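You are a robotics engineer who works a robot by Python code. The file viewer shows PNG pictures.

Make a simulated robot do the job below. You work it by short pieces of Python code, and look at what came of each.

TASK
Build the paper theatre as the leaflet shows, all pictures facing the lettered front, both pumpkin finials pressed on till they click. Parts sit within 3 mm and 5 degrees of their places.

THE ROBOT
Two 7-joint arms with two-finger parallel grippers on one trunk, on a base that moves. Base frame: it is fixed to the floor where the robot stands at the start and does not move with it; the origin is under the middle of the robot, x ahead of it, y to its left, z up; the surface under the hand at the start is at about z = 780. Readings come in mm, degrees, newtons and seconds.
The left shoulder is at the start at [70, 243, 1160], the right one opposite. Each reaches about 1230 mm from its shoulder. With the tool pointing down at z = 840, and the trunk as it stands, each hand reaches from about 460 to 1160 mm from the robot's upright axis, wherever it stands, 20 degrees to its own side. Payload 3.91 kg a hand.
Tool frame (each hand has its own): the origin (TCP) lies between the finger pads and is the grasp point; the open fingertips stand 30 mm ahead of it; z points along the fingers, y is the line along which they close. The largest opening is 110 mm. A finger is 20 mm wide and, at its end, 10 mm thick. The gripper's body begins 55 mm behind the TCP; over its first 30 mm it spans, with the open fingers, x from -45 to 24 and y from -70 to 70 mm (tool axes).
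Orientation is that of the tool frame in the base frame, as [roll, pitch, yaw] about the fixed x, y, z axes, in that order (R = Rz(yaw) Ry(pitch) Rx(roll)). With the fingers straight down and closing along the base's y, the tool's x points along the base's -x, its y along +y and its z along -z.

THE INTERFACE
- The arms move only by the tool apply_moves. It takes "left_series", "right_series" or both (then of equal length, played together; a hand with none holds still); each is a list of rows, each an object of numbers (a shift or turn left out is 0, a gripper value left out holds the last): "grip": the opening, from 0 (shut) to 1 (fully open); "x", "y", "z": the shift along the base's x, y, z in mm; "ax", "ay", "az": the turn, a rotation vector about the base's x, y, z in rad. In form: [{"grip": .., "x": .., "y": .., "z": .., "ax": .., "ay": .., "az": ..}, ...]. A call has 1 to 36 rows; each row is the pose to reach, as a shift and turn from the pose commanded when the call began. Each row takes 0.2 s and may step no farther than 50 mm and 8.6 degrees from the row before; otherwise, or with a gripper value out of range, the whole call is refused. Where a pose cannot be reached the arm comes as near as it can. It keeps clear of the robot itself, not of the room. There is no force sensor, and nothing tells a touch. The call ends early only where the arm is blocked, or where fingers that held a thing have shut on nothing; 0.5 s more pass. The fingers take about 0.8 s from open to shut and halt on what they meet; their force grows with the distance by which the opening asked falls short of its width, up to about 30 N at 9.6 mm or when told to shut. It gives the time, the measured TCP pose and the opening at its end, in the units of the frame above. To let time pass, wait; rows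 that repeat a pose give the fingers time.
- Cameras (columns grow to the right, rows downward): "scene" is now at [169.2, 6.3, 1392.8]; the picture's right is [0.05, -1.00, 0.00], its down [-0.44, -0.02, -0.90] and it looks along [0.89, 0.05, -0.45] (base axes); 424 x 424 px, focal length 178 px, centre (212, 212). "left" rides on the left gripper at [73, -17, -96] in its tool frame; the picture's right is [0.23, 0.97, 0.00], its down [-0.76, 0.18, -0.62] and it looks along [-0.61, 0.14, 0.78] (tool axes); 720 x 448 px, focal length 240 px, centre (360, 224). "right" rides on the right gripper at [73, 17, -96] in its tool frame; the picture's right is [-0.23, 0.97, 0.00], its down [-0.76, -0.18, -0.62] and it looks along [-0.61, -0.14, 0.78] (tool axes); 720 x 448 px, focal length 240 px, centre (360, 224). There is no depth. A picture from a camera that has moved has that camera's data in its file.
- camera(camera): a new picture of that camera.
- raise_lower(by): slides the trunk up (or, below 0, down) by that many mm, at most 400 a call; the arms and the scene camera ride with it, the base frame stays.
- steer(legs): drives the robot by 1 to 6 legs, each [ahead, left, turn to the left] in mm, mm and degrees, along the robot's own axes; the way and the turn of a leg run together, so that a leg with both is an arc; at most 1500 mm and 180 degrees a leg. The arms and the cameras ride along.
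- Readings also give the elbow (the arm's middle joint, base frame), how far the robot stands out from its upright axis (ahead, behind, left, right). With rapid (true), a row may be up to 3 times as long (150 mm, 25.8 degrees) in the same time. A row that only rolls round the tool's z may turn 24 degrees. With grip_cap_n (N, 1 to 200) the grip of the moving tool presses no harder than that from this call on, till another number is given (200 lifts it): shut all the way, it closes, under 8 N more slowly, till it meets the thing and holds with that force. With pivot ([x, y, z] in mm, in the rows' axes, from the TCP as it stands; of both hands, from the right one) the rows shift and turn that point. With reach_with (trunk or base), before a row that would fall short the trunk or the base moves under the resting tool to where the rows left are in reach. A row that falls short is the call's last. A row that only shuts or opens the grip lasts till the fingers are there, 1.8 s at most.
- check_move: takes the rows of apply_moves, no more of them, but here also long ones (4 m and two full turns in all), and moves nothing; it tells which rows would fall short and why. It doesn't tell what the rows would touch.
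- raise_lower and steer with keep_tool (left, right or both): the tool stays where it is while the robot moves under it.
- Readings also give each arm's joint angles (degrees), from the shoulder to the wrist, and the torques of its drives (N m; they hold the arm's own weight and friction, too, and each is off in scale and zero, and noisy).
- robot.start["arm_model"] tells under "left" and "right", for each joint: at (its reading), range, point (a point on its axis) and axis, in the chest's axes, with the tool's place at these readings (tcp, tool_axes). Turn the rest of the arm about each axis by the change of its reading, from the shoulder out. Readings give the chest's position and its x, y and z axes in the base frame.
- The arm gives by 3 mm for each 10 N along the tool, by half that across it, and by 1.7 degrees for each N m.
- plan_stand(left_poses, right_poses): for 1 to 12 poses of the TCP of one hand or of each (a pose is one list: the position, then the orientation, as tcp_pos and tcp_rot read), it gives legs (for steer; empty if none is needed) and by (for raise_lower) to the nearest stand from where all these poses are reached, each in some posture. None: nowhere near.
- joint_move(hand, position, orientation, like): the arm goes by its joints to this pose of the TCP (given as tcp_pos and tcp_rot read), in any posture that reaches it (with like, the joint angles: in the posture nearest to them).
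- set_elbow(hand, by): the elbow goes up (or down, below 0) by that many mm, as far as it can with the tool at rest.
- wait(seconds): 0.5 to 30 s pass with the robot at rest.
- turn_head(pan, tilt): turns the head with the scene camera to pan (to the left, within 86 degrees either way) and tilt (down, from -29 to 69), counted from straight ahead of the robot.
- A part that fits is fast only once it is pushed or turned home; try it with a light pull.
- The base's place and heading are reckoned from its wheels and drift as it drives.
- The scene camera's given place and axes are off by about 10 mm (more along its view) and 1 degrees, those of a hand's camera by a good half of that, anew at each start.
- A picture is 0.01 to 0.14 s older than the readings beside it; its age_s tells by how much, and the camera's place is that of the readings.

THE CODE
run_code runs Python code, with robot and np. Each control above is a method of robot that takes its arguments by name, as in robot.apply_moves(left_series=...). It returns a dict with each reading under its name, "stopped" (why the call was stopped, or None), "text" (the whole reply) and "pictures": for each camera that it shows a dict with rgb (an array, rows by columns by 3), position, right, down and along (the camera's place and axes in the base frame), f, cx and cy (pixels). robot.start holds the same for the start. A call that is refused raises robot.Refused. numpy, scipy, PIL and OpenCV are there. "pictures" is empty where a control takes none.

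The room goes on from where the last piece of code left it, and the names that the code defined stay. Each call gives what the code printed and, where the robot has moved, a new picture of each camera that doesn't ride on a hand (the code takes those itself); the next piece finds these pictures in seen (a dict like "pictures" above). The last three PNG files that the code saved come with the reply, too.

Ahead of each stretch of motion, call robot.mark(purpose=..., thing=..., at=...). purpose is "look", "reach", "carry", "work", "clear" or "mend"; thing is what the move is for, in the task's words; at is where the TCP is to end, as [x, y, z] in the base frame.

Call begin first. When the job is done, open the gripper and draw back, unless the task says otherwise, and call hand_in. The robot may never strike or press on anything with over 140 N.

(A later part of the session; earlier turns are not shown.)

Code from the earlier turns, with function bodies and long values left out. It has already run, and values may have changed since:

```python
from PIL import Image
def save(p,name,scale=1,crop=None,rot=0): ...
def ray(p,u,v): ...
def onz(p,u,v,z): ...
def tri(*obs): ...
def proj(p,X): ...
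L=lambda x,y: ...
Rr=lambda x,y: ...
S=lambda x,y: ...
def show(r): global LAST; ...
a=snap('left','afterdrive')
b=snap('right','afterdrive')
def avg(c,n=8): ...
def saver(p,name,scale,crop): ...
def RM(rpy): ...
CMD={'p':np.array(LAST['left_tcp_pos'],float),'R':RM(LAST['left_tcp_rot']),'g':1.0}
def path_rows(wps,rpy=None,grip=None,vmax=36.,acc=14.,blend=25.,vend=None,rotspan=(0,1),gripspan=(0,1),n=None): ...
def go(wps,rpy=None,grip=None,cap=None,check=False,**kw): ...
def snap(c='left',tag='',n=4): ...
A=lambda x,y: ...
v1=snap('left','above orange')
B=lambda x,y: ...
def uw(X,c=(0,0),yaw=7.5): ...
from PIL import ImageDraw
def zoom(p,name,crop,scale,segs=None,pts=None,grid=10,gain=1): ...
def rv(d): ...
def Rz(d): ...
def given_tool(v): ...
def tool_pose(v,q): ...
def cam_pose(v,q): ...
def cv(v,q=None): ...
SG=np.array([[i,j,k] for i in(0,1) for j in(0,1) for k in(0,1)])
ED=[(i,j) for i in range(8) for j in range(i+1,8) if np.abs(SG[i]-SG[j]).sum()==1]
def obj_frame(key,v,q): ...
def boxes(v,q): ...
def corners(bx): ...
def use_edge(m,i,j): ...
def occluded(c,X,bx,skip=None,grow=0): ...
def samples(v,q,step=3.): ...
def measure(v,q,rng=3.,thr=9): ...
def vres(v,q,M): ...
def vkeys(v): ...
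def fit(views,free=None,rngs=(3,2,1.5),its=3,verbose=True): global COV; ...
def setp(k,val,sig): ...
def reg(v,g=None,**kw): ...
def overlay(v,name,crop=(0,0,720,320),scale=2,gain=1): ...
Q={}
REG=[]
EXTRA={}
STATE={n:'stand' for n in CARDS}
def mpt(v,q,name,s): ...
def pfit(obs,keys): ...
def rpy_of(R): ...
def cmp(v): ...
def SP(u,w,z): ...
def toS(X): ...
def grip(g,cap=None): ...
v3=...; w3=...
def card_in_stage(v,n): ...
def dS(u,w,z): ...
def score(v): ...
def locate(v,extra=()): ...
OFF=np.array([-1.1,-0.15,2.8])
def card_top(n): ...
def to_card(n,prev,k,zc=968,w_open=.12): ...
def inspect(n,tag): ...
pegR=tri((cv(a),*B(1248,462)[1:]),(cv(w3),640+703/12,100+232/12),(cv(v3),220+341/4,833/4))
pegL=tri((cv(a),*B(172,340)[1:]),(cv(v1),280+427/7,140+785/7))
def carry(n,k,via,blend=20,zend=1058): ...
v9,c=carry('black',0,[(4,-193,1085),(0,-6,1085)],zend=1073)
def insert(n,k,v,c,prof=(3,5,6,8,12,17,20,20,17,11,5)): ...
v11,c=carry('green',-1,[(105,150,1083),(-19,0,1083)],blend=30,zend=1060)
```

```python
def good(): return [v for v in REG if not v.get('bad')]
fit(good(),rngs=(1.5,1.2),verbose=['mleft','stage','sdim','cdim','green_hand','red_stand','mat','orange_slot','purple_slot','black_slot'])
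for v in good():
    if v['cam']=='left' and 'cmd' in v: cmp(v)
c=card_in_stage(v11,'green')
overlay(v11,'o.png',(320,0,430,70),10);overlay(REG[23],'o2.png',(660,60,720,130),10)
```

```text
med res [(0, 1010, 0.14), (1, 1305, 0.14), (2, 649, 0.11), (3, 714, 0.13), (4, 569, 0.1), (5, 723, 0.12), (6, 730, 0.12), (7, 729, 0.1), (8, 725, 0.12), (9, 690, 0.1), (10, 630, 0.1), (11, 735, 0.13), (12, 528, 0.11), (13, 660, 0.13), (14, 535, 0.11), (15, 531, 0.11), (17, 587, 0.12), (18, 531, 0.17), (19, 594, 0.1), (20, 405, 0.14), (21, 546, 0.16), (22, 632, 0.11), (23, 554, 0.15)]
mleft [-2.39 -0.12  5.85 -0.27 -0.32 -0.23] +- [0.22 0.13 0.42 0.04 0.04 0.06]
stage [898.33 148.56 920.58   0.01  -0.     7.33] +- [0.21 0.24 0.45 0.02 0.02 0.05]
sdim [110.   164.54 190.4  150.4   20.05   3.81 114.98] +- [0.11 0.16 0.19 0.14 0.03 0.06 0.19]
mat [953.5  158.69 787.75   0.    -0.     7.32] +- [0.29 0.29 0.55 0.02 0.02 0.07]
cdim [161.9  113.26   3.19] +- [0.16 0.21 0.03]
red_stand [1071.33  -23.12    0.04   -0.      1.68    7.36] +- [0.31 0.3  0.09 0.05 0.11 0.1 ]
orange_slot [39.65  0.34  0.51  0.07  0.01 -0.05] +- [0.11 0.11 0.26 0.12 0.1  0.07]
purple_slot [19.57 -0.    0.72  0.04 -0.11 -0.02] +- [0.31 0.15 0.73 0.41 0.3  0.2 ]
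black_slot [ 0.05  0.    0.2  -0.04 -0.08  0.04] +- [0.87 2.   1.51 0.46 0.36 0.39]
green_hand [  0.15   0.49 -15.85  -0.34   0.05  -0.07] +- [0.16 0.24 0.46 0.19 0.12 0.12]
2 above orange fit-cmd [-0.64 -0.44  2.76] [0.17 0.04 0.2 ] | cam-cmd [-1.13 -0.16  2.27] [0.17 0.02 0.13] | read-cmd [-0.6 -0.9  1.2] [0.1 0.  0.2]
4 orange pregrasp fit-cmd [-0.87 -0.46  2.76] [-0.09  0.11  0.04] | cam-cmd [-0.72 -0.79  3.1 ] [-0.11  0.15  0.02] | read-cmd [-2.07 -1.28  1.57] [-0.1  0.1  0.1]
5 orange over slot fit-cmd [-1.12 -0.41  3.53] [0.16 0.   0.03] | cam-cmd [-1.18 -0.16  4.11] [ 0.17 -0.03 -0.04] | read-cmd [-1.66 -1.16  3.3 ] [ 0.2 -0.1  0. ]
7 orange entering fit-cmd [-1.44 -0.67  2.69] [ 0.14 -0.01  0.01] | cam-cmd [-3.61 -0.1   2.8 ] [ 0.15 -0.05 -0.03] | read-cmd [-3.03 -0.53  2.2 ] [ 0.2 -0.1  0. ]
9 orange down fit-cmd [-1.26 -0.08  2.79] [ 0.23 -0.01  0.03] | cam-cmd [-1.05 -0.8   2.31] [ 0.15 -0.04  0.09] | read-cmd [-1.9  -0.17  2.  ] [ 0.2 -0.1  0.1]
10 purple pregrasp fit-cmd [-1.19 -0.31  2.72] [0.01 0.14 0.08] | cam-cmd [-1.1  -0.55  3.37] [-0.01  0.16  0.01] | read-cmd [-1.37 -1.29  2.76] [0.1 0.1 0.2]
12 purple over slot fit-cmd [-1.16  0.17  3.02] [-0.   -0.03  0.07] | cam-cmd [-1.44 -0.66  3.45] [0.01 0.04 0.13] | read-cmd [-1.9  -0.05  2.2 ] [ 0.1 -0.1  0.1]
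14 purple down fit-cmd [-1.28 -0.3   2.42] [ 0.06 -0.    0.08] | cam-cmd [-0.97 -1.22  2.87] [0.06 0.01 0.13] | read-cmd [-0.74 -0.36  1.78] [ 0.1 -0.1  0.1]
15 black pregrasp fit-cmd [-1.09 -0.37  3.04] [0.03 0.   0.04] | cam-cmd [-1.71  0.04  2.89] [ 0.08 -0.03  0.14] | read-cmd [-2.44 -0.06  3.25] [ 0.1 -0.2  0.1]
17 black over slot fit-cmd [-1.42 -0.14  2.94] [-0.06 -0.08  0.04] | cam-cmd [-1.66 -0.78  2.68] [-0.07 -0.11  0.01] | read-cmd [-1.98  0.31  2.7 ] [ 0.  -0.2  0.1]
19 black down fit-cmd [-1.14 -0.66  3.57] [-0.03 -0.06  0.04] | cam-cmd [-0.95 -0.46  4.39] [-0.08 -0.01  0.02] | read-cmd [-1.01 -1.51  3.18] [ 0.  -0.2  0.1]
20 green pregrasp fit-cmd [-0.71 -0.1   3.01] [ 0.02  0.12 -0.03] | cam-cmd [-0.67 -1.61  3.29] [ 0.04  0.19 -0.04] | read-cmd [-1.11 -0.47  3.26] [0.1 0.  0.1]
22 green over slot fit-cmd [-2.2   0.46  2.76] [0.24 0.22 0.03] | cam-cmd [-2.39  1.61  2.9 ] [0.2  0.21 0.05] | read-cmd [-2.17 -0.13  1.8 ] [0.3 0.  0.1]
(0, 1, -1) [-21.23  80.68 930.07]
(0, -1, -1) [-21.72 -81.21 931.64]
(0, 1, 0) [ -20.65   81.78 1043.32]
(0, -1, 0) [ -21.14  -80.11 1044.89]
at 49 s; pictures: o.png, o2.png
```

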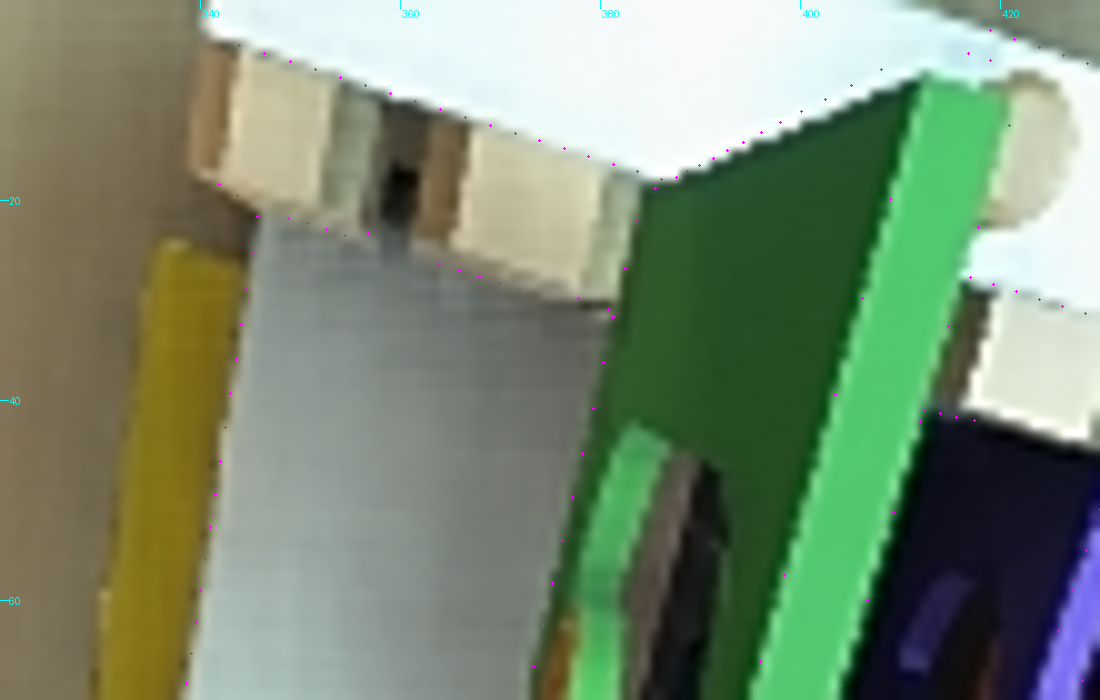

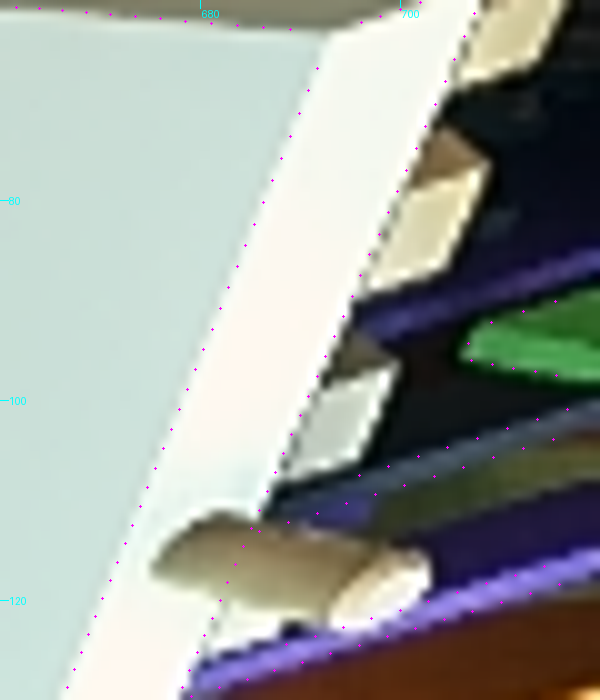

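```python
setp('green_hand',[0.1,-.3,-15.8,0,0,0],[.5,1,.7,.5,.7,.7])
fit([v11,REG[23]],free=['green_hand'],rngs=(1.5,1.2),verbose=['green_hand'])
c=card_in_stage(v11,'green')
print('corner in right view',proj(cv(REG[23]),mpt(REG[23],Q,'green',(1,-1,-1))),'seen',660+460/10,60+358/10)
OFF=np.array([-1.15,-0.3,2.85])
print('red',toS(card_top('red')))
if abs(c[:2,1].mean())<1 and abs(c[2:,1].mean()-c[:2,1].mean())<.7:
    if insert('green',-1,v11,c): v12=to_card('red','green',-1,zc=970,w_open=.112)
```

```text
med res [(22, 630, 0.11), (23, 556, 0.15)]
green_hand [  0.1   -0.38 -15.44   0.17   0.04   0.03] +- [0.12 0.09 0.3  0.15 0.11 0.1 ]
(0, 1, -1) [-21.41  80.81 931.19]
(0, -1, -1) [-21.62 -81.09 931.34]
(0, 1, 0) [ -20.84   80.91 1044.45]
(0, -1, 0) [ -21.06  -80.98 1044.59]
corner in right view [705.84  95.91] seen 706.0 95.8
red [ 149.68 -192.35  901.04]
{'stopped': None, 'clock': 51.1, 'left_tcp_pos': [879.2, 145.7, 934.0], 'left_tcp_rot': [-179.8, 0.0, 97.3], 'left_grip_width': 2.2, 'left_joint angles': [80.3, 57.4, -80.1, 112.4, 85.6, -93.3, -28.2], 'left_joint torques': [37.71, 5.2, 15.93, -0.43, -0.08, -0.49, 0.09], 'left_elbow': [551.7, 528.2, 1106.2], 'chest position': [169.4, -146.5, 1151.5]}
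green down cam in tool [ 73.56 -17.33 -96.84]
med res [(24, 580, 0.14)]
green_hand [  0.13  -0.25 -15.72   0.02   0.17   0.05] +- [0.18 0.11 0.67 0.49 0.11 0.17]
24 green down fit-cmd [-1.29 -0.25  3.12] [0.19 0.17 0.05] | cam-cmd [-1.51 -0.33  3.04] [0.19 0.15 0.03] | read-cmd [-1.07 -0.57  2.01] [0.2 0.  0.1]
(0, 1, -1) [-19.86  80.46 806.41]
(0, -1, -1) [-20.01 -81.44 806.42]
(0, 1, 0) [-19.39  80.46 919.66]
(0, -1, 0) [-19.54 -81.44 919.67]
{'stopped': None, 'clock': 51.7, 'left_tcp_pos': [879.2, 145.7, 934.4], 'left_tcp_rot': [-179.7, 0.0, 97.3], 'left_grip_width': 12.0, 'left_joint angles': [80.3, 57.4, -80.1, 112.4, 85.7, -93.4, -28.2], 'left_joint torques': [37.92, 4.56, 15.6, -0.52, 0.02, -0.6, 0.12], 'left_elbow': [551.7, 528.2, 1106.2], 'chest position': [169.3, -146.6, 1151.5]}
{'stopped': None, 'clock': 55.5, 'left_tcp_pos': [1072.1, -21.8, 914.8], 'left_tcp_rot': [-179.9, -0.3, 97.3], 'left_grip_width': 24.0, 'left_joint angles': [82.3, 30.6, -82.0, 81.2, 82.3, -92.9, -32.6], 'left_joint torques': [53.22, 2.02, 15.68, -0.11, -0.04, -0.48, 0.08], 'left_elbow': [711.0, 335.4, 1092.0], 'chest position': [172.7, -149.0, 1152.8]}
rows 13 cmd [1072.48  -22.82  913.69] err [-0.38  1.02  1.11]
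red pregrasp cam in tool [ 72.26 -18.   -98.29]
red pregrasp cam in tool [ 71.6   18.13 -96.03]
med res [(25, 313, 0.15), (26, 569, 0.15)]
green_slot [-20.09   0.     0.21  -0.03   0.04   0.04] +- [0.85 2.   1.66 0.47 0.33 0.41]
25 red pregrasp fit-cmd [-1.49 -0.19  2.81] [-0.1  -0.16  0.02] | cam-cmd [-1.22 -0.15  3.62] [ 0.02 -0.14 -0.  ] | read-cmd [-0.38  1.02  1.11] [ 0.1 -0.3  0.1]
card top in tool [-0.19  0.3  15.46]
at 56 s; pictures: scene, d.png, o.png, o2.png
```

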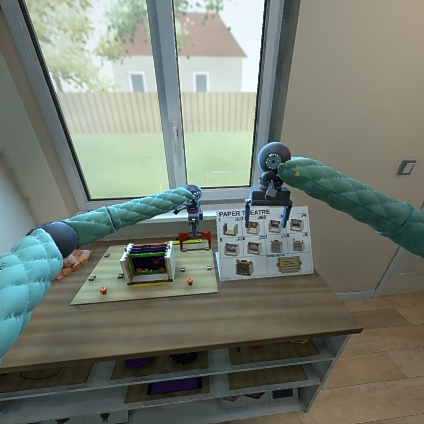

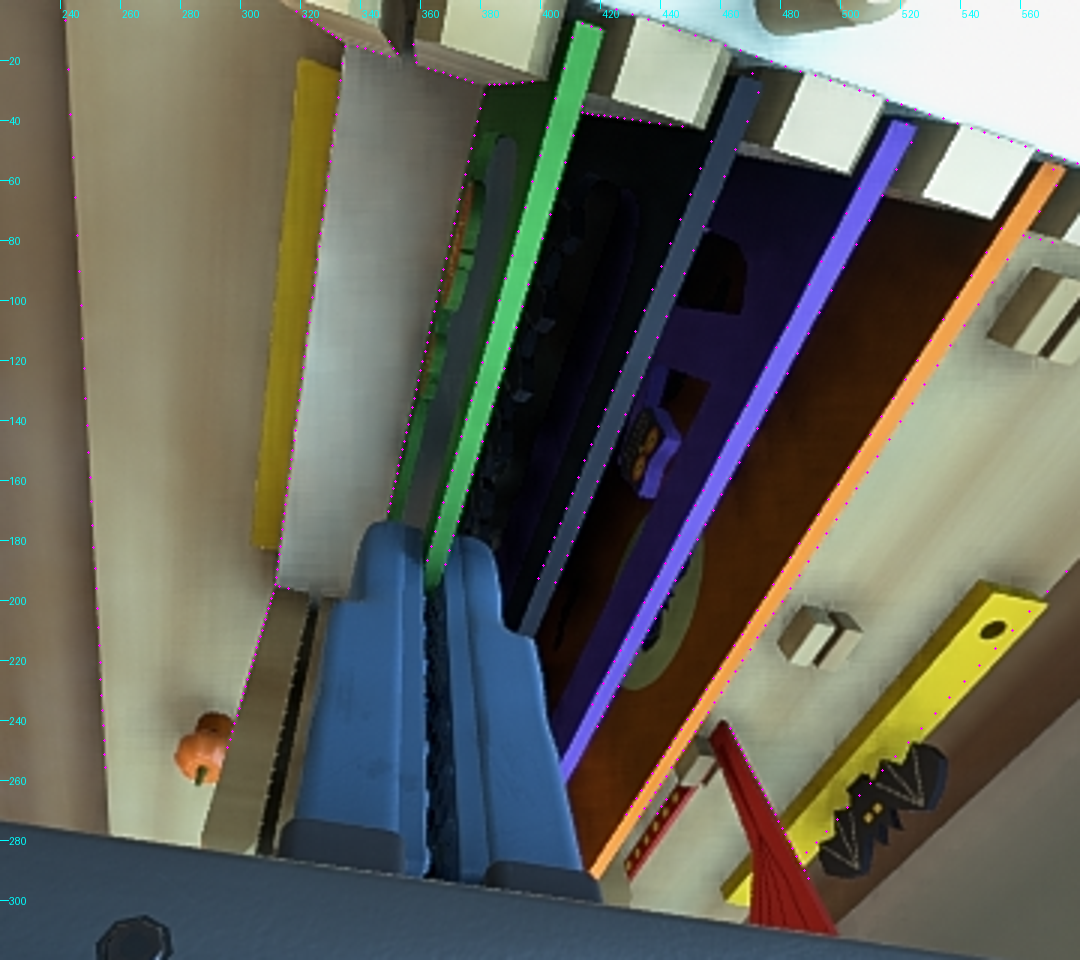

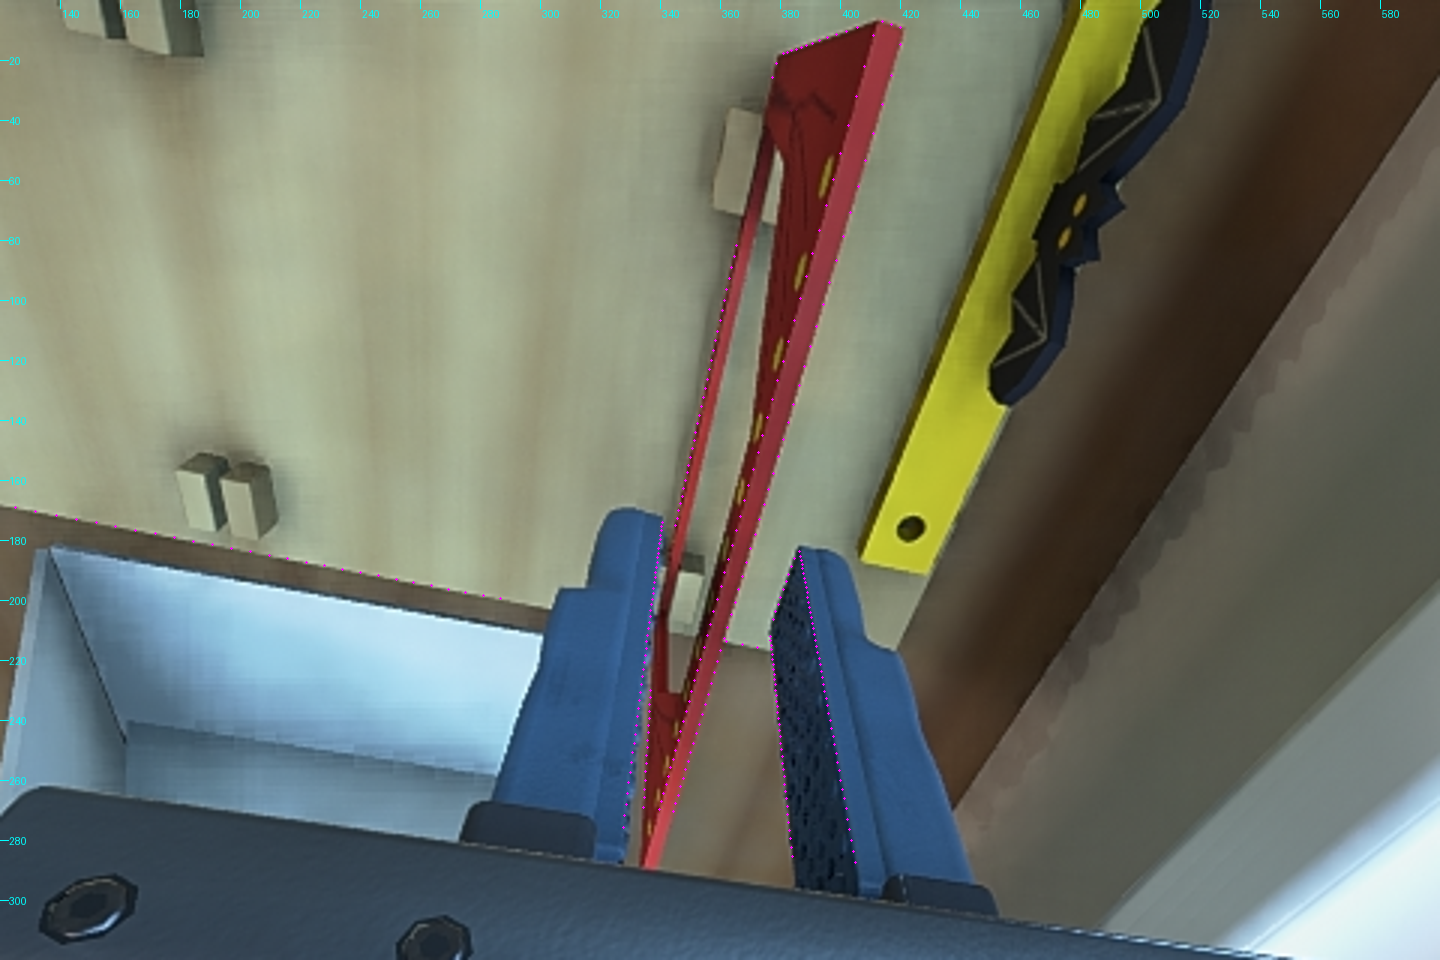

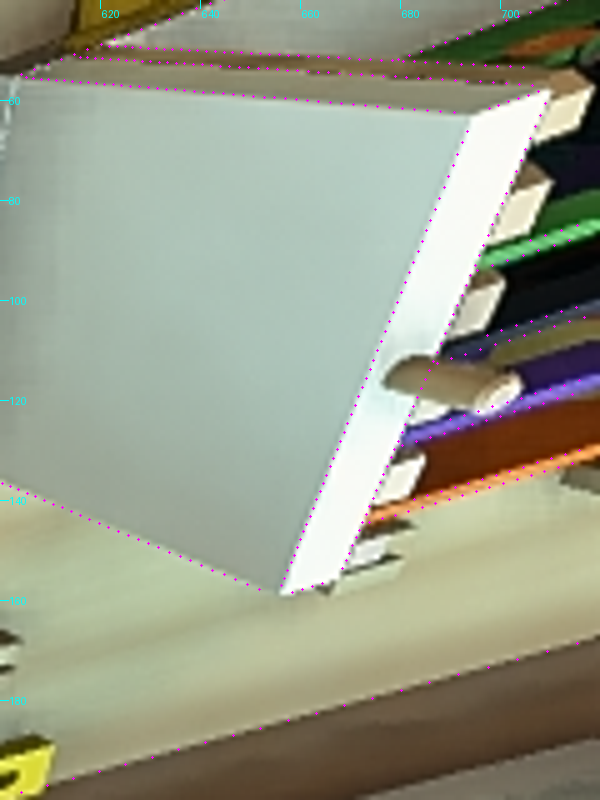

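```python
d=dS(-2.6,0,0);row=dict(x=float(d[0]),y=float(d[1]),grip=0.)
r=robot.apply_moves(left_series=[row]*3);CMD['p']=CMD['p']+d;CMD['g']=0;show(r)
assert 0.3<r['left_grip_width']<4
n='red';k=-2
robot.mark(purpose='carry',thing='red picture',at=SP(-40.1,0,935).round(1).tolist())
r=go([CMD['p']+[0,0,40],SP(108,-150,1083)-OFF,SP(-36,-3,1083)-OFF,SP(-39.7,-.4,1060)-OFF],blend=[15,30,30])
STATE[n]='hand';setp(n+'_hand',[0,-.1,-15.5,0.1,0,0],[.5,1,.7,.5,.7,.7])
v13,c=inspect(n,'over slot')
overlay(v13,'o3.png',(320,0,430,70),10)
```

```text
{'stopped': None, 'clock': 56.6, 'left_tcp_pos': [1067.6, -23.5, 914.6], 'left_tcp_rot': [-179.8, -0.1, 97.3], 'left_grip_width': 2.3, 'left_joint angles': [82.2, 30.7, -81.8, 81.6, 82.4, -92.9, -32.4], 'left_joint torques': [52.47, 2.59, 14.91, -0.22, -0.02, -0.52, 0.14], 'left_elbow': [709.5, 335.7, 1094.0], 'chest position': [172.7, -148.9, 1152.9]}
{'stopped': None, 'clock': 60.4, 'left_tcp_pos': [859.6, 143.2, 1058.8], 'left_tcp_rot': [-180.0, -0.2, 97.3], 'left_grip_width': 2.0, 'left_joint angles': [86.5, 57.6, -74.1, 114.4, 93.1, -102.4, -25.7], 'left_joint torques': [37.68, 2.57, 15.06, -2.8, -0.01, -0.51, 0.1], 'left_elbow': [552.0, 531.4, 1143.7], 'chest position': [170.2, -147.9, 1155.6]}
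rows 14 cmd [ 860.15  143.4  1057.15] err [-0.55 -0.2   1.65]
red over slot cam in tool [ 73.06 -18.41 -95.55]
red over slot cam in tool [ 72.3   16.43 -95.33]
med res [(27, 714, 0.12), (28, 542, 0.15)]
red_hand [  0.1   -0.16 -15.47   0.15   0.08   0.07] +- [0.14 0.08 0.4  0.15 0.11 0.12]
27 red over slot fit-cmd [-1.16  0.22  1.99] [-0.07 -0.02  0.03] | cam-cmd [-1.97 -0.62  1.42] [-0.05 -0.04  0.  ] | read-cmd [-0.55 -0.2   1.65] [ 0.  -0.2  0.1]
(0, 1, -1) [-39.48  81.25 930.66]
(0, -1, -1) [-39.58 -80.65 930.17]
(0, 1, 0) [ -39.47   80.91 1043.91]
(0, -1, 0) [ -39.57  -80.99 1043.43]
at 60 s; pictures: scene, o.png, o2.png, o3.png
```

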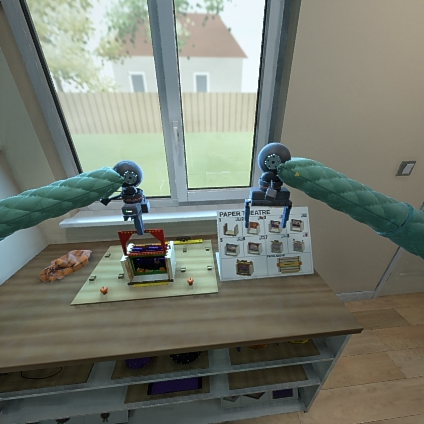

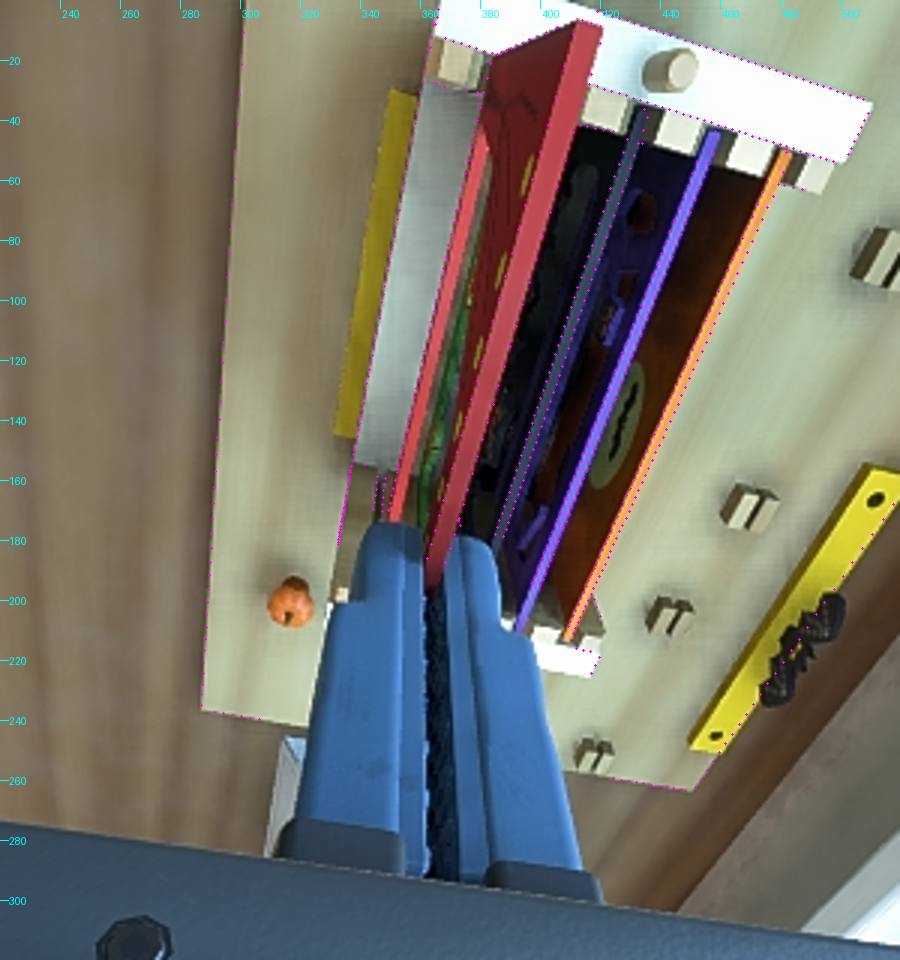

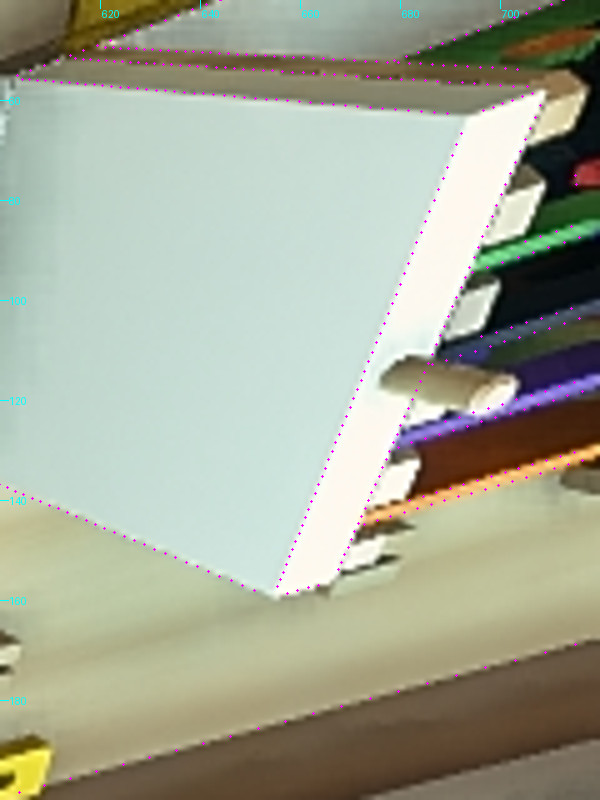

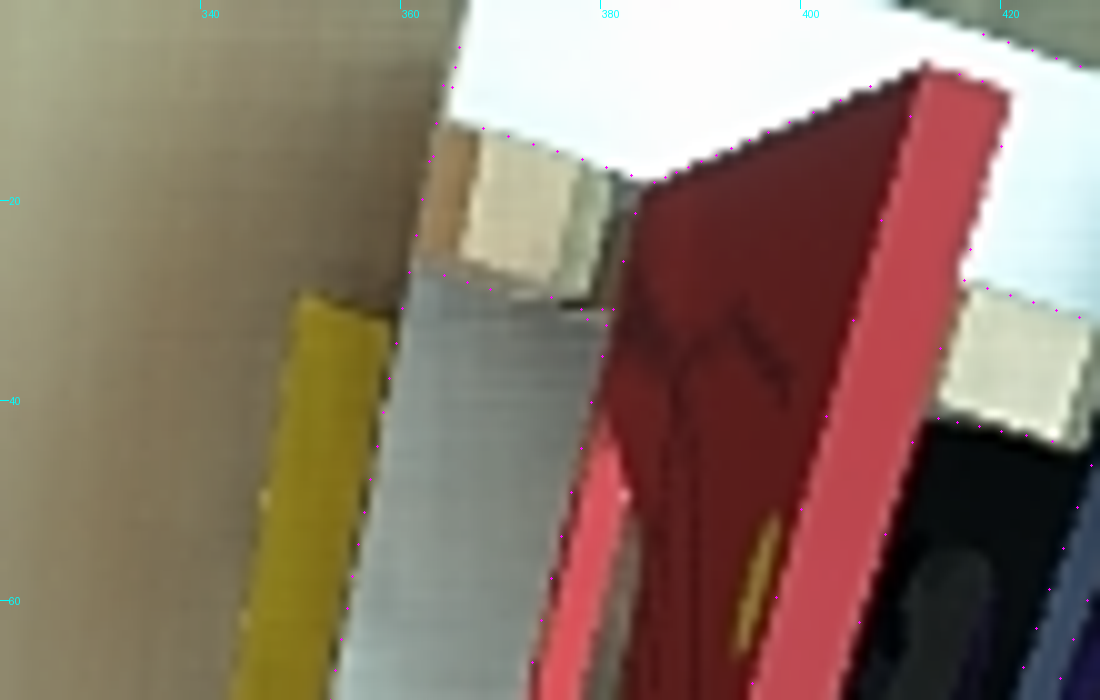

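```python
ok=insert('red',-2,v13,c);print(ok)
C=lambda i,x,y,x0=0,y0=0,s=3:(cv(REG[i]),x0+x/s,y0+y/s)
def T(n,*o):
    X,e=tri(*o);print(n,toS(X),e);return X
hL=T('hole L',C(10,869,572,120),C(12,774,476,220),C(19,946,616,220),C(24,993,629,220),C(5,986,621,220,0,4),C(27,876,499,220),(cv(b),500+303/3,589/3))
hR=T('hole R',C(25,910,528,120),C(15,1294,610,120),C(5,809,953,220,0,4),C(27,716,736,220))
T('top front L',C(10,847,526,120),C(19,944,572,220),C(24,994,585,220))
T('top back L',C(10,920,538,120),C(19,1000,591,220),C(24,1048,604,220))
T('bot front L',C(10,846,513,120),C(19,931,567,220),C(24,980,580,220))
T('top front R',C(25,863,563,120),C(15,1238,637,120))
T('top back R',C(25,928,574,120),C(15,1294,651,120))
T('eye L',C(25,1079,205,120),C(19,836,797,220),C(24,876,809,220))
T('eye R',C(25,1064,237,120),C(19,828,806,220),C(24,868,817,220))
T('ear L',C(25,1126,208,120),C(19,866,807,220),C(24,909,818,220))
zoom(REG[24],'z1.png',(480,235,550,300),12);zoom(REG[25],'z2.png',(400,0,540,200),6)
```

```text
{'stopped': None, 'clock': 62.8, 'left_tcp_pos': [859.4, 142.0, 933.7], 'left_tcp_rot': [-180.0, -0.2, 97.3], 'left_grip_width': 2.0, 'left_joint angles': [79.3, 58.4, -79.5, 115.2, 85.0, -93.5, -26.4], 'left_joint torques': [35.63, 5.18, 15.0, -0.24, 0.06, -0.29, 0.13], 'left_elbow': [541.9, 533.3, 1103.2], 'chest position': [170.6, -146.7, 1152.8]}
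red down cam in tool [ 73.86 -16.69 -96.74]
med res [(29, 634, 0.21)]
red_hand [  0.02  -0.06 -15.49   0.01   0.08   0.05] +- [0.18 0.12 0.67 0.47 0.11 0.16]
29 red down fit-cmd [-0.02 -0.25  2.66] [-0.   -0.02  0.05] | cam-cmd [ 0.19 -0.73  2.71] [-0.02  0.02  0.14] | read-cmd [-0.14 -1.27  1.68] [ 0.  -0.2  0.1]
(0, 1, -1) [-39.21  80.58 806.19]
(0, -1, -1) [-39.28 -81.32 805.72]
(0, 1, 0) [-39.07  80.25 919.45]
(0, -1, 0) [-39.14 -81.65 918.98]
True
hole L [216.83 -35.91 797.82] [0.5, 0.4, 0.2, 0.2, 0.1, 0.3, 0.3]
hole R [ 217.97 -212.87  797.03] [0.3, 0.2, 0.3, 0.2]
top front L [204.02 -20.19 797.  ] [1.9, 0.7, 1.2]
top back L [229.   -21.22 797.35] [0.4, 0.4, 0.0]
bot front L [205.02 -21.57 788.99] [0.0, 0.3, 0.3]
top front R [ 207.92 -228.57  796.05] [0.7, 0.7]
top back R [ 230.42 -227.84  797.34] [0.1, 0.1]
eye L [ 215.68 -121.72  816.16] [0.2, 0.4, 0.5]
eye R [ 216.   -127.98  815.75] [0.1, 0.3, 0.3]
ear L [ 224.86 -118.89  822.05] [1.5, 0.5, 1.0]
at 63 s; pictures: scene, d.png, z1.png, z2.png
```

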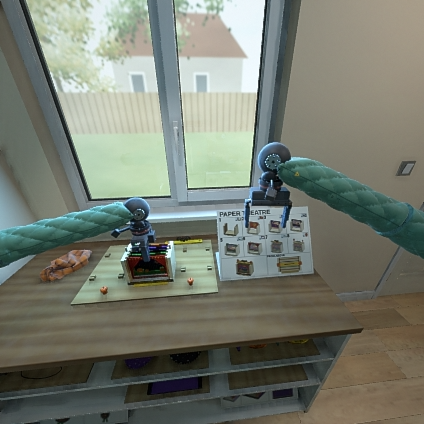

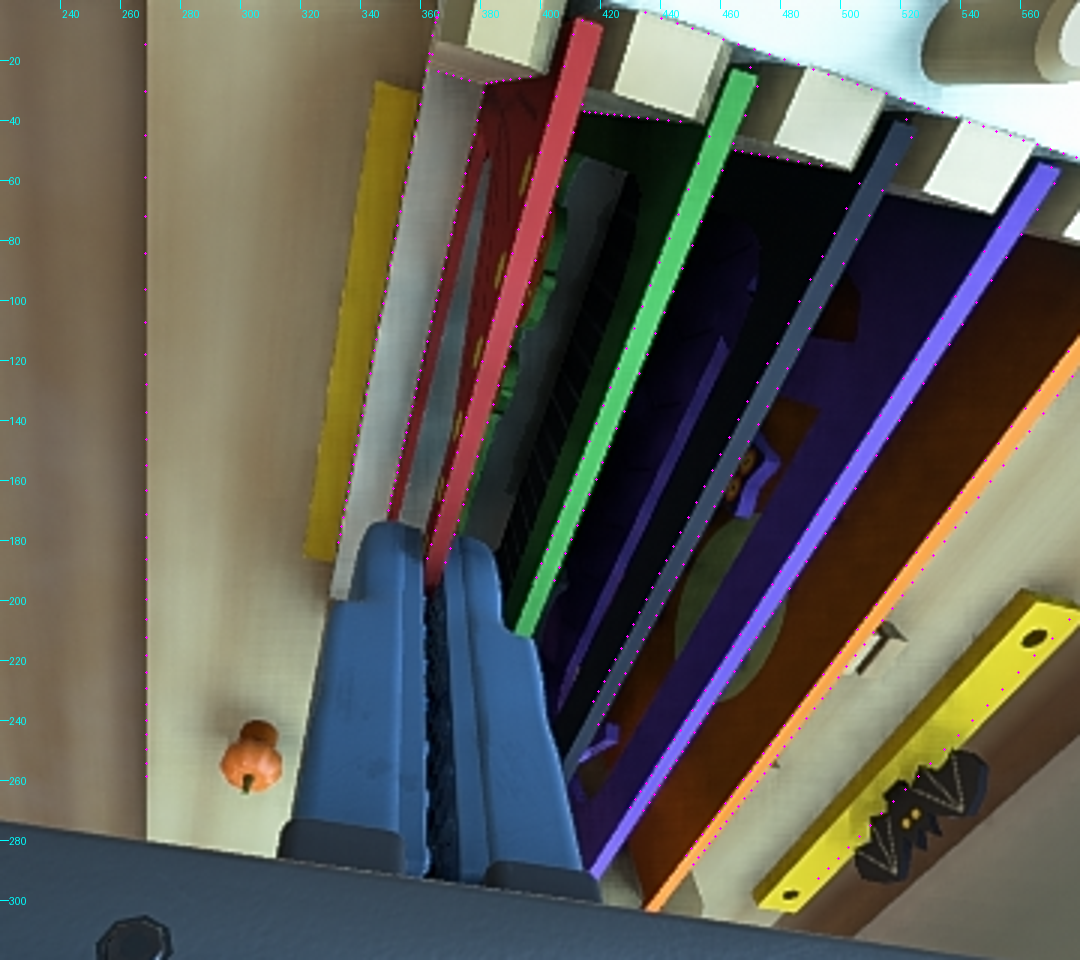

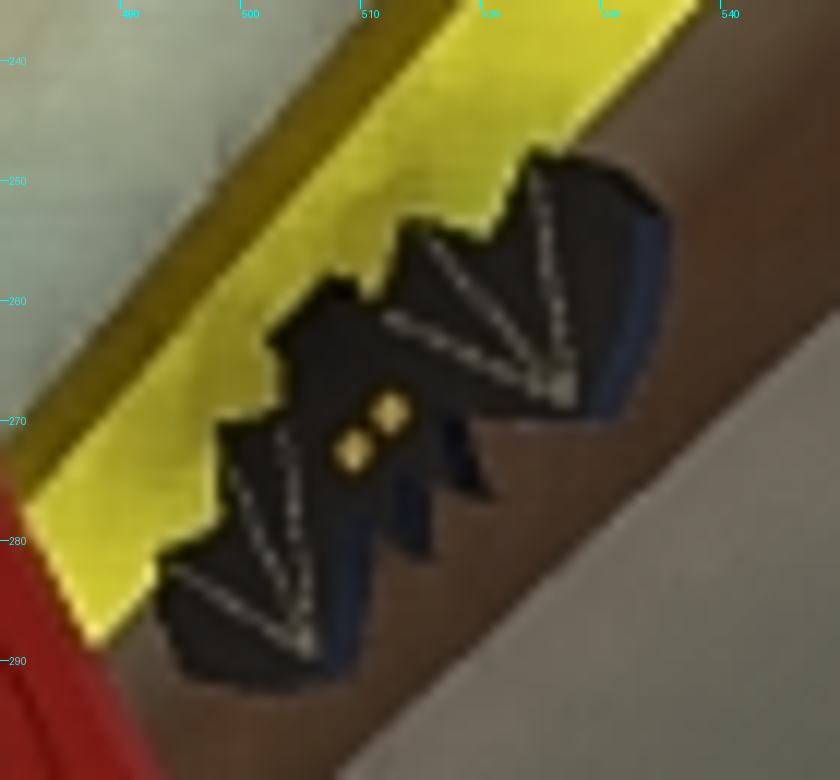

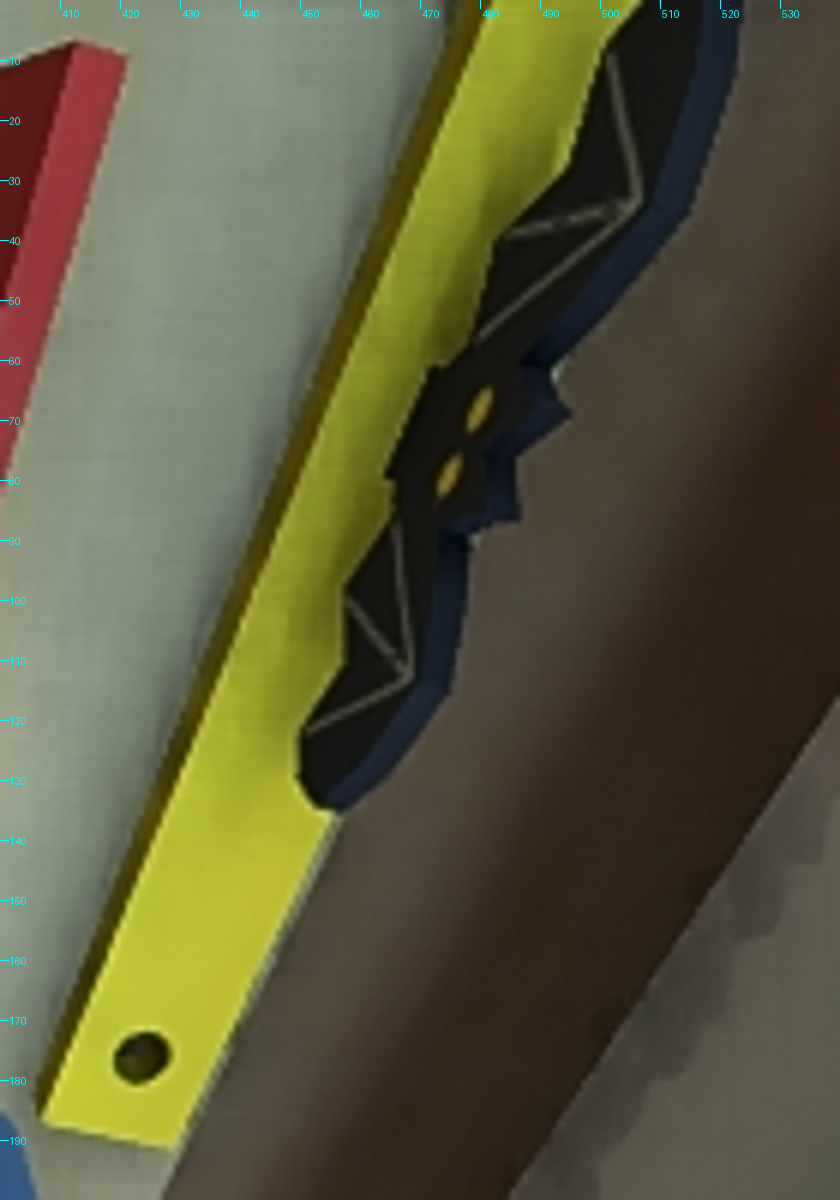

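```python
def line_uz(*o):
    A_=[];b_=[]
    for p,u,v in o:
        c_,d=ray(p,u,v);c_=toS(c_);d=d@Rz(Q['stage'][5]);n=np.array([d[2],-d[0]]);n/=np.linalg.norm(n);A_.append(n);b_.append(n@c_[[0,2]])
    x=np.linalg.lstsq(np.array(A_),np.array(b_),rcond=None)[0];return x,np.array(A_)@x-b_
print('sill bottom',line_uz(C(1,700,600,200,140,5),C(2,1200,410,0,0,2),C(10,1300,800,120),C(20,1300,800,120)))
print('sill top',line_uz(C(1,700,645,200,140,5),C(2,1200,455,0,0,2),C(20,1350,885,120)))
print('wall',line_uz(C(1,700,455,200,140,5),C(2,1200,222,0,0,2),C(20,1200,430,120)))
def beam_boxes(add,n,st,v,q):
    o,R=obj_frame(n+'_'+st,v,q);W,Ln,Th=q['bdim']
    add('beam',o,R,[-W/2,-Ln/2,-Th],[W/2,Ln/2,0],'all');add('bat',o,R,[-3,-48,0],[3,48,31],'none')
EXTRA['beam']=beam_boxes
cB=(hL+hR)/2
setp('beam_stand',[*cB,0,0,7.7],[3,3,3,.05,.05,2]);setp('bdim',[24,207,9],[1,2,1.5])
use=[10,12,15,17,19,22,24,25,27,29]
for i in use: REG[i]['state']['beam']='stand'
STATE['beam']='stand'
fit([REG[i] for i in use],free=['beam_stand','bdim','v29','v25'],rngs=(1.5,1.2,1.2),verbose=['beam_stand','bdim'])
print(toS(Q['beam_stand'][:3]))
overlay(REG[29],'o.png',(440,170,620,320),6)
tg=Q['beam_stand'][:3]+[0,0,35]
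go([CMD['p']+[0,0,45],np.r_[tg[:2],975],tg],check=True)
```

```text
sill bottom (array([209.79, 951.38]), array([ 1.98, -6.95,  5.09, -0.11]))
sill top (array([244.73, 939.14]), array([ 2.08, -4.51,  2.44]))
wall (array([289.13, 793.14]), array([ 0.98, -0.55, -0.43]))
med res [(10, 681, 0.11), (12, 602, 0.1), (15, 566, 0.1), (17, 649, 0.12), (19, 674, 0.09), (22, 692, 0.1), (24, 659, 0.16), (25, 411, 0.12), (27, 796, 0.11), (29, 729, 0.18)]
beam_stand [1130.23   52.65  797.36    0.01   -0.      7.54] +- [0.22 0.19 0.24 0.05 0.05 0.08]
bdim [ 24.1  206.63   9.31] +- [0.15 0.34 0.17]
[ 217.77 -124.72  797.36]
15 every row is in reach
at 63 s; pictures: scene, o.png
```

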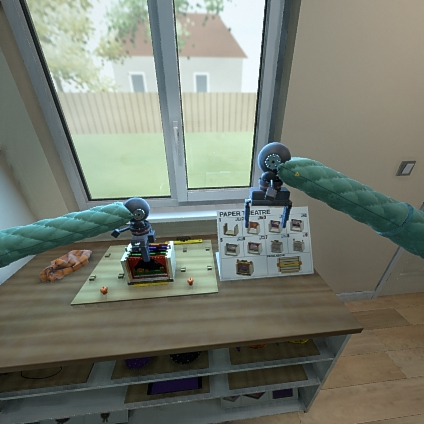

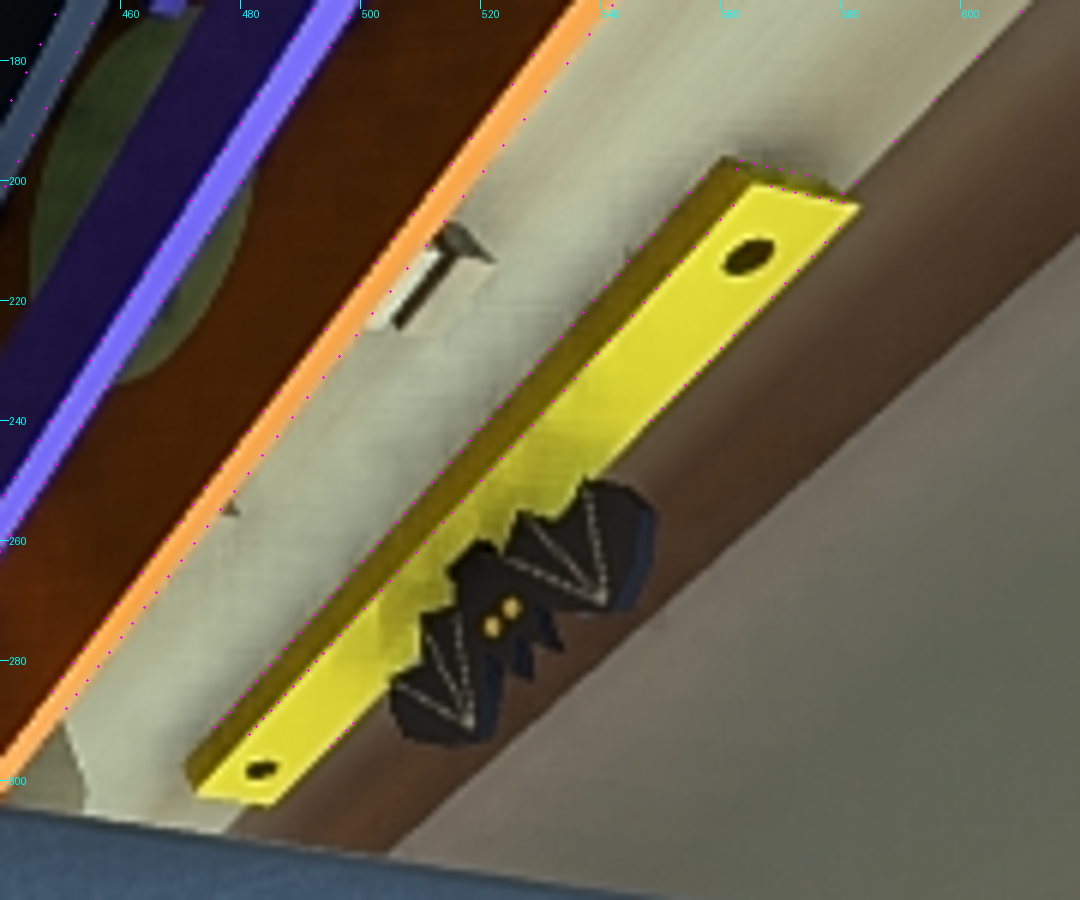

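```python
import cv2
def strip(v,ph0,ph1,th=(-65,5)):
    p=cv(v);TH,PH=np.meshgrid(np.radians(np.linspace(th[0],th[1],1401)),np.radians(np.linspace(ph0,ph1,110)))
    d=np.stack([np.cos(TH)*np.cos(PH),np.sin(PH),np.sin(TH)*np.cos(PH)],-1)@Rz(Q['stage'][5]).T
    uv=proj(p,p['position']+d*100);uv[d@p['along']<.05]=-10
    im=Image.fromarray(cv2.remap(v['rgb'],(uv[...,0]-.5).astype('f'),(uv[...,1]-.5).astype('f'),cv2.INTER_LINEAR));dr=ImageDraw.Draw(im)
    for t in range(th[0],th[1]):
        x=(t-th[0])*20;dr.line([x,0,x,10 if t%5==0 else 4],fill='cyan')
        if t%5==0:dr.text((x+2,8),str(t),fill='cyan')
    dr.text((5,90),'view %d %s'%(v['id'],toS(p['position'])),fill='yellow');return np.array(im)
ims=[strip(REG[0],-5,25),strip(REG[1],-25,15),strip(REG[3],20,50),strip(REG[2],-40,0),strip(REG[5],-40,0),strip(REG[27],-40,0),strip(REG[24],-35,0),strip(REG[9],-35,0),strip(REG[10],-35,0)]
Image.fromarray(np.vstack(ims)).save('st.png')
```

```text
at 63 s; pictures: st.png
```

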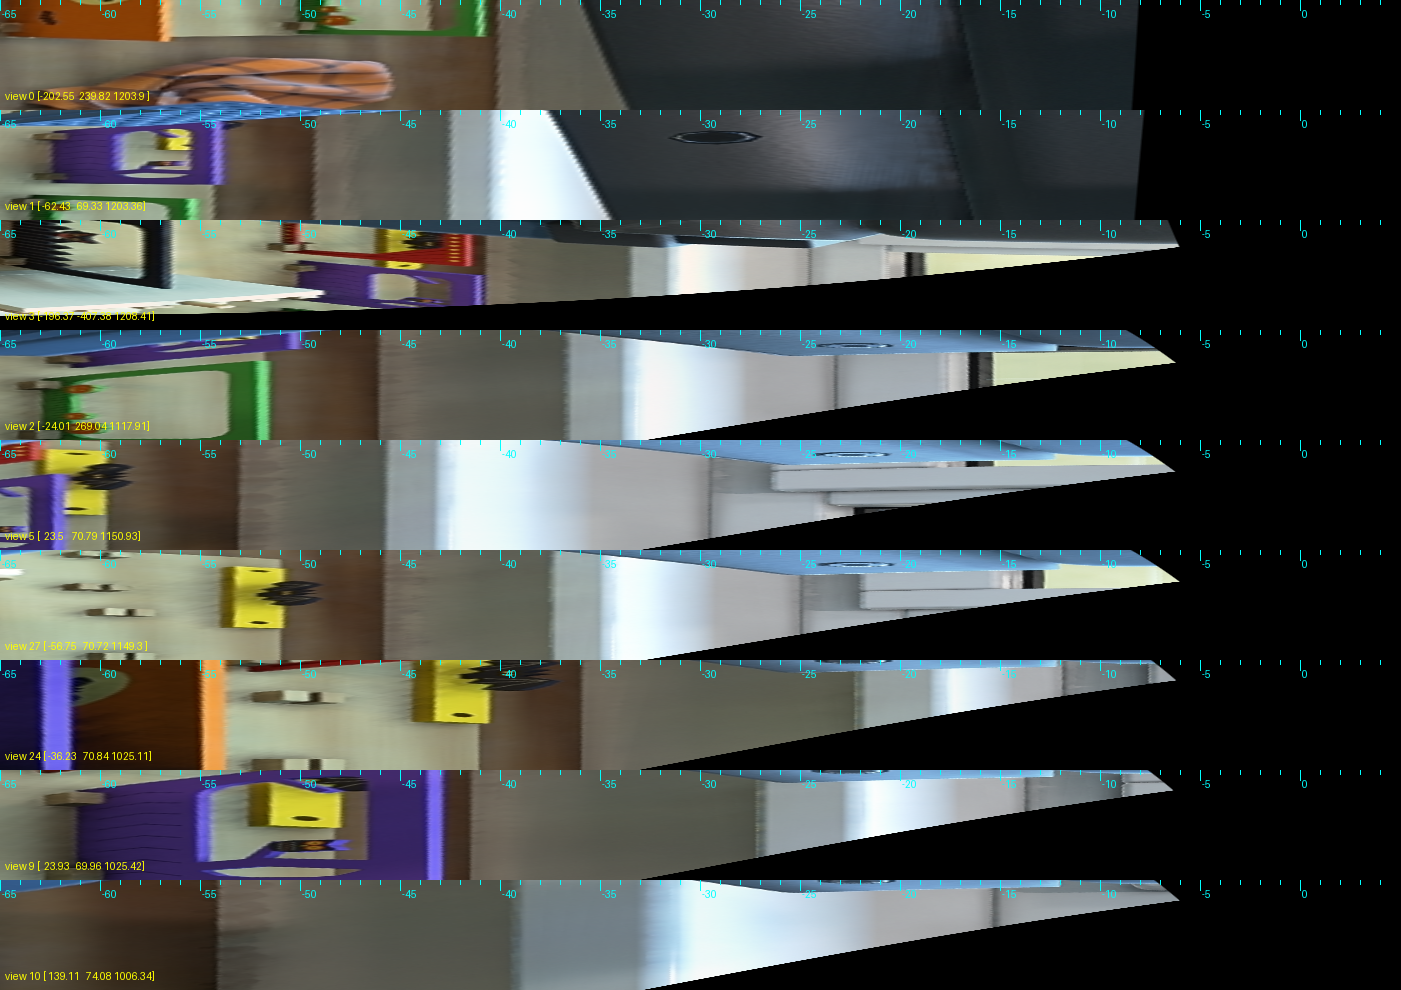

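```python
p=cv(v1);t,R=tool_pose(v1,Q)
def in_tool(u,v,ax,val):
    o,d=ray(p,u,v);o=(o-t)@R;d=d@R;return o+d*(val-o[ax])/d[ax]
for uv in[(260,525),(1145,648),(78,715),(1265,815)]: print(in_tool(uv[0]/2,uv[1]/2,0,24),in_tool(uv[0]/2,uv[1]/2,2,-55))
def boxsegs(vv,vl,lo,hi,col):
    t,R=tool_pose(vl,Q);Cn=t+(np.array(lo)+SG*(np.array(hi)-lo))@R.T;uv=proj(cv(vv),Cn);return [(uv[i],uv[j],col) for i,j in ED]
zoom(REG[16],'g1.png',(420,40,720,320),4,segs=boxsegs(REG[16],REG[15],[-45,-70,-85],[24,70,-55],'red'))
zoom(REG[26],'g2.png',(420,100,720,380),4,segs=boxsegs(REG[26],REG[25],[-45,-70,-85],[24,70,-55],'red'))
s3,_,_=avg('scene');zoom(s3,'g3.png',(90,130,310,300),6)
```

```text
[ 24.   -54.08 -56.8 ] [ 21.49 -56.07 -55.  ]
[ 24.    53.08 -56.76] [ 21.55  56.77 -55.  ]
[ 24.   -53.74 -75.03] [ -37.72 -102.22  -55.  ]
[ 24.    52.84 -75.21] [-39.02 147.44 -55.  ]
at 63 s; pictures: g1.png, g2.png, g3.png
```

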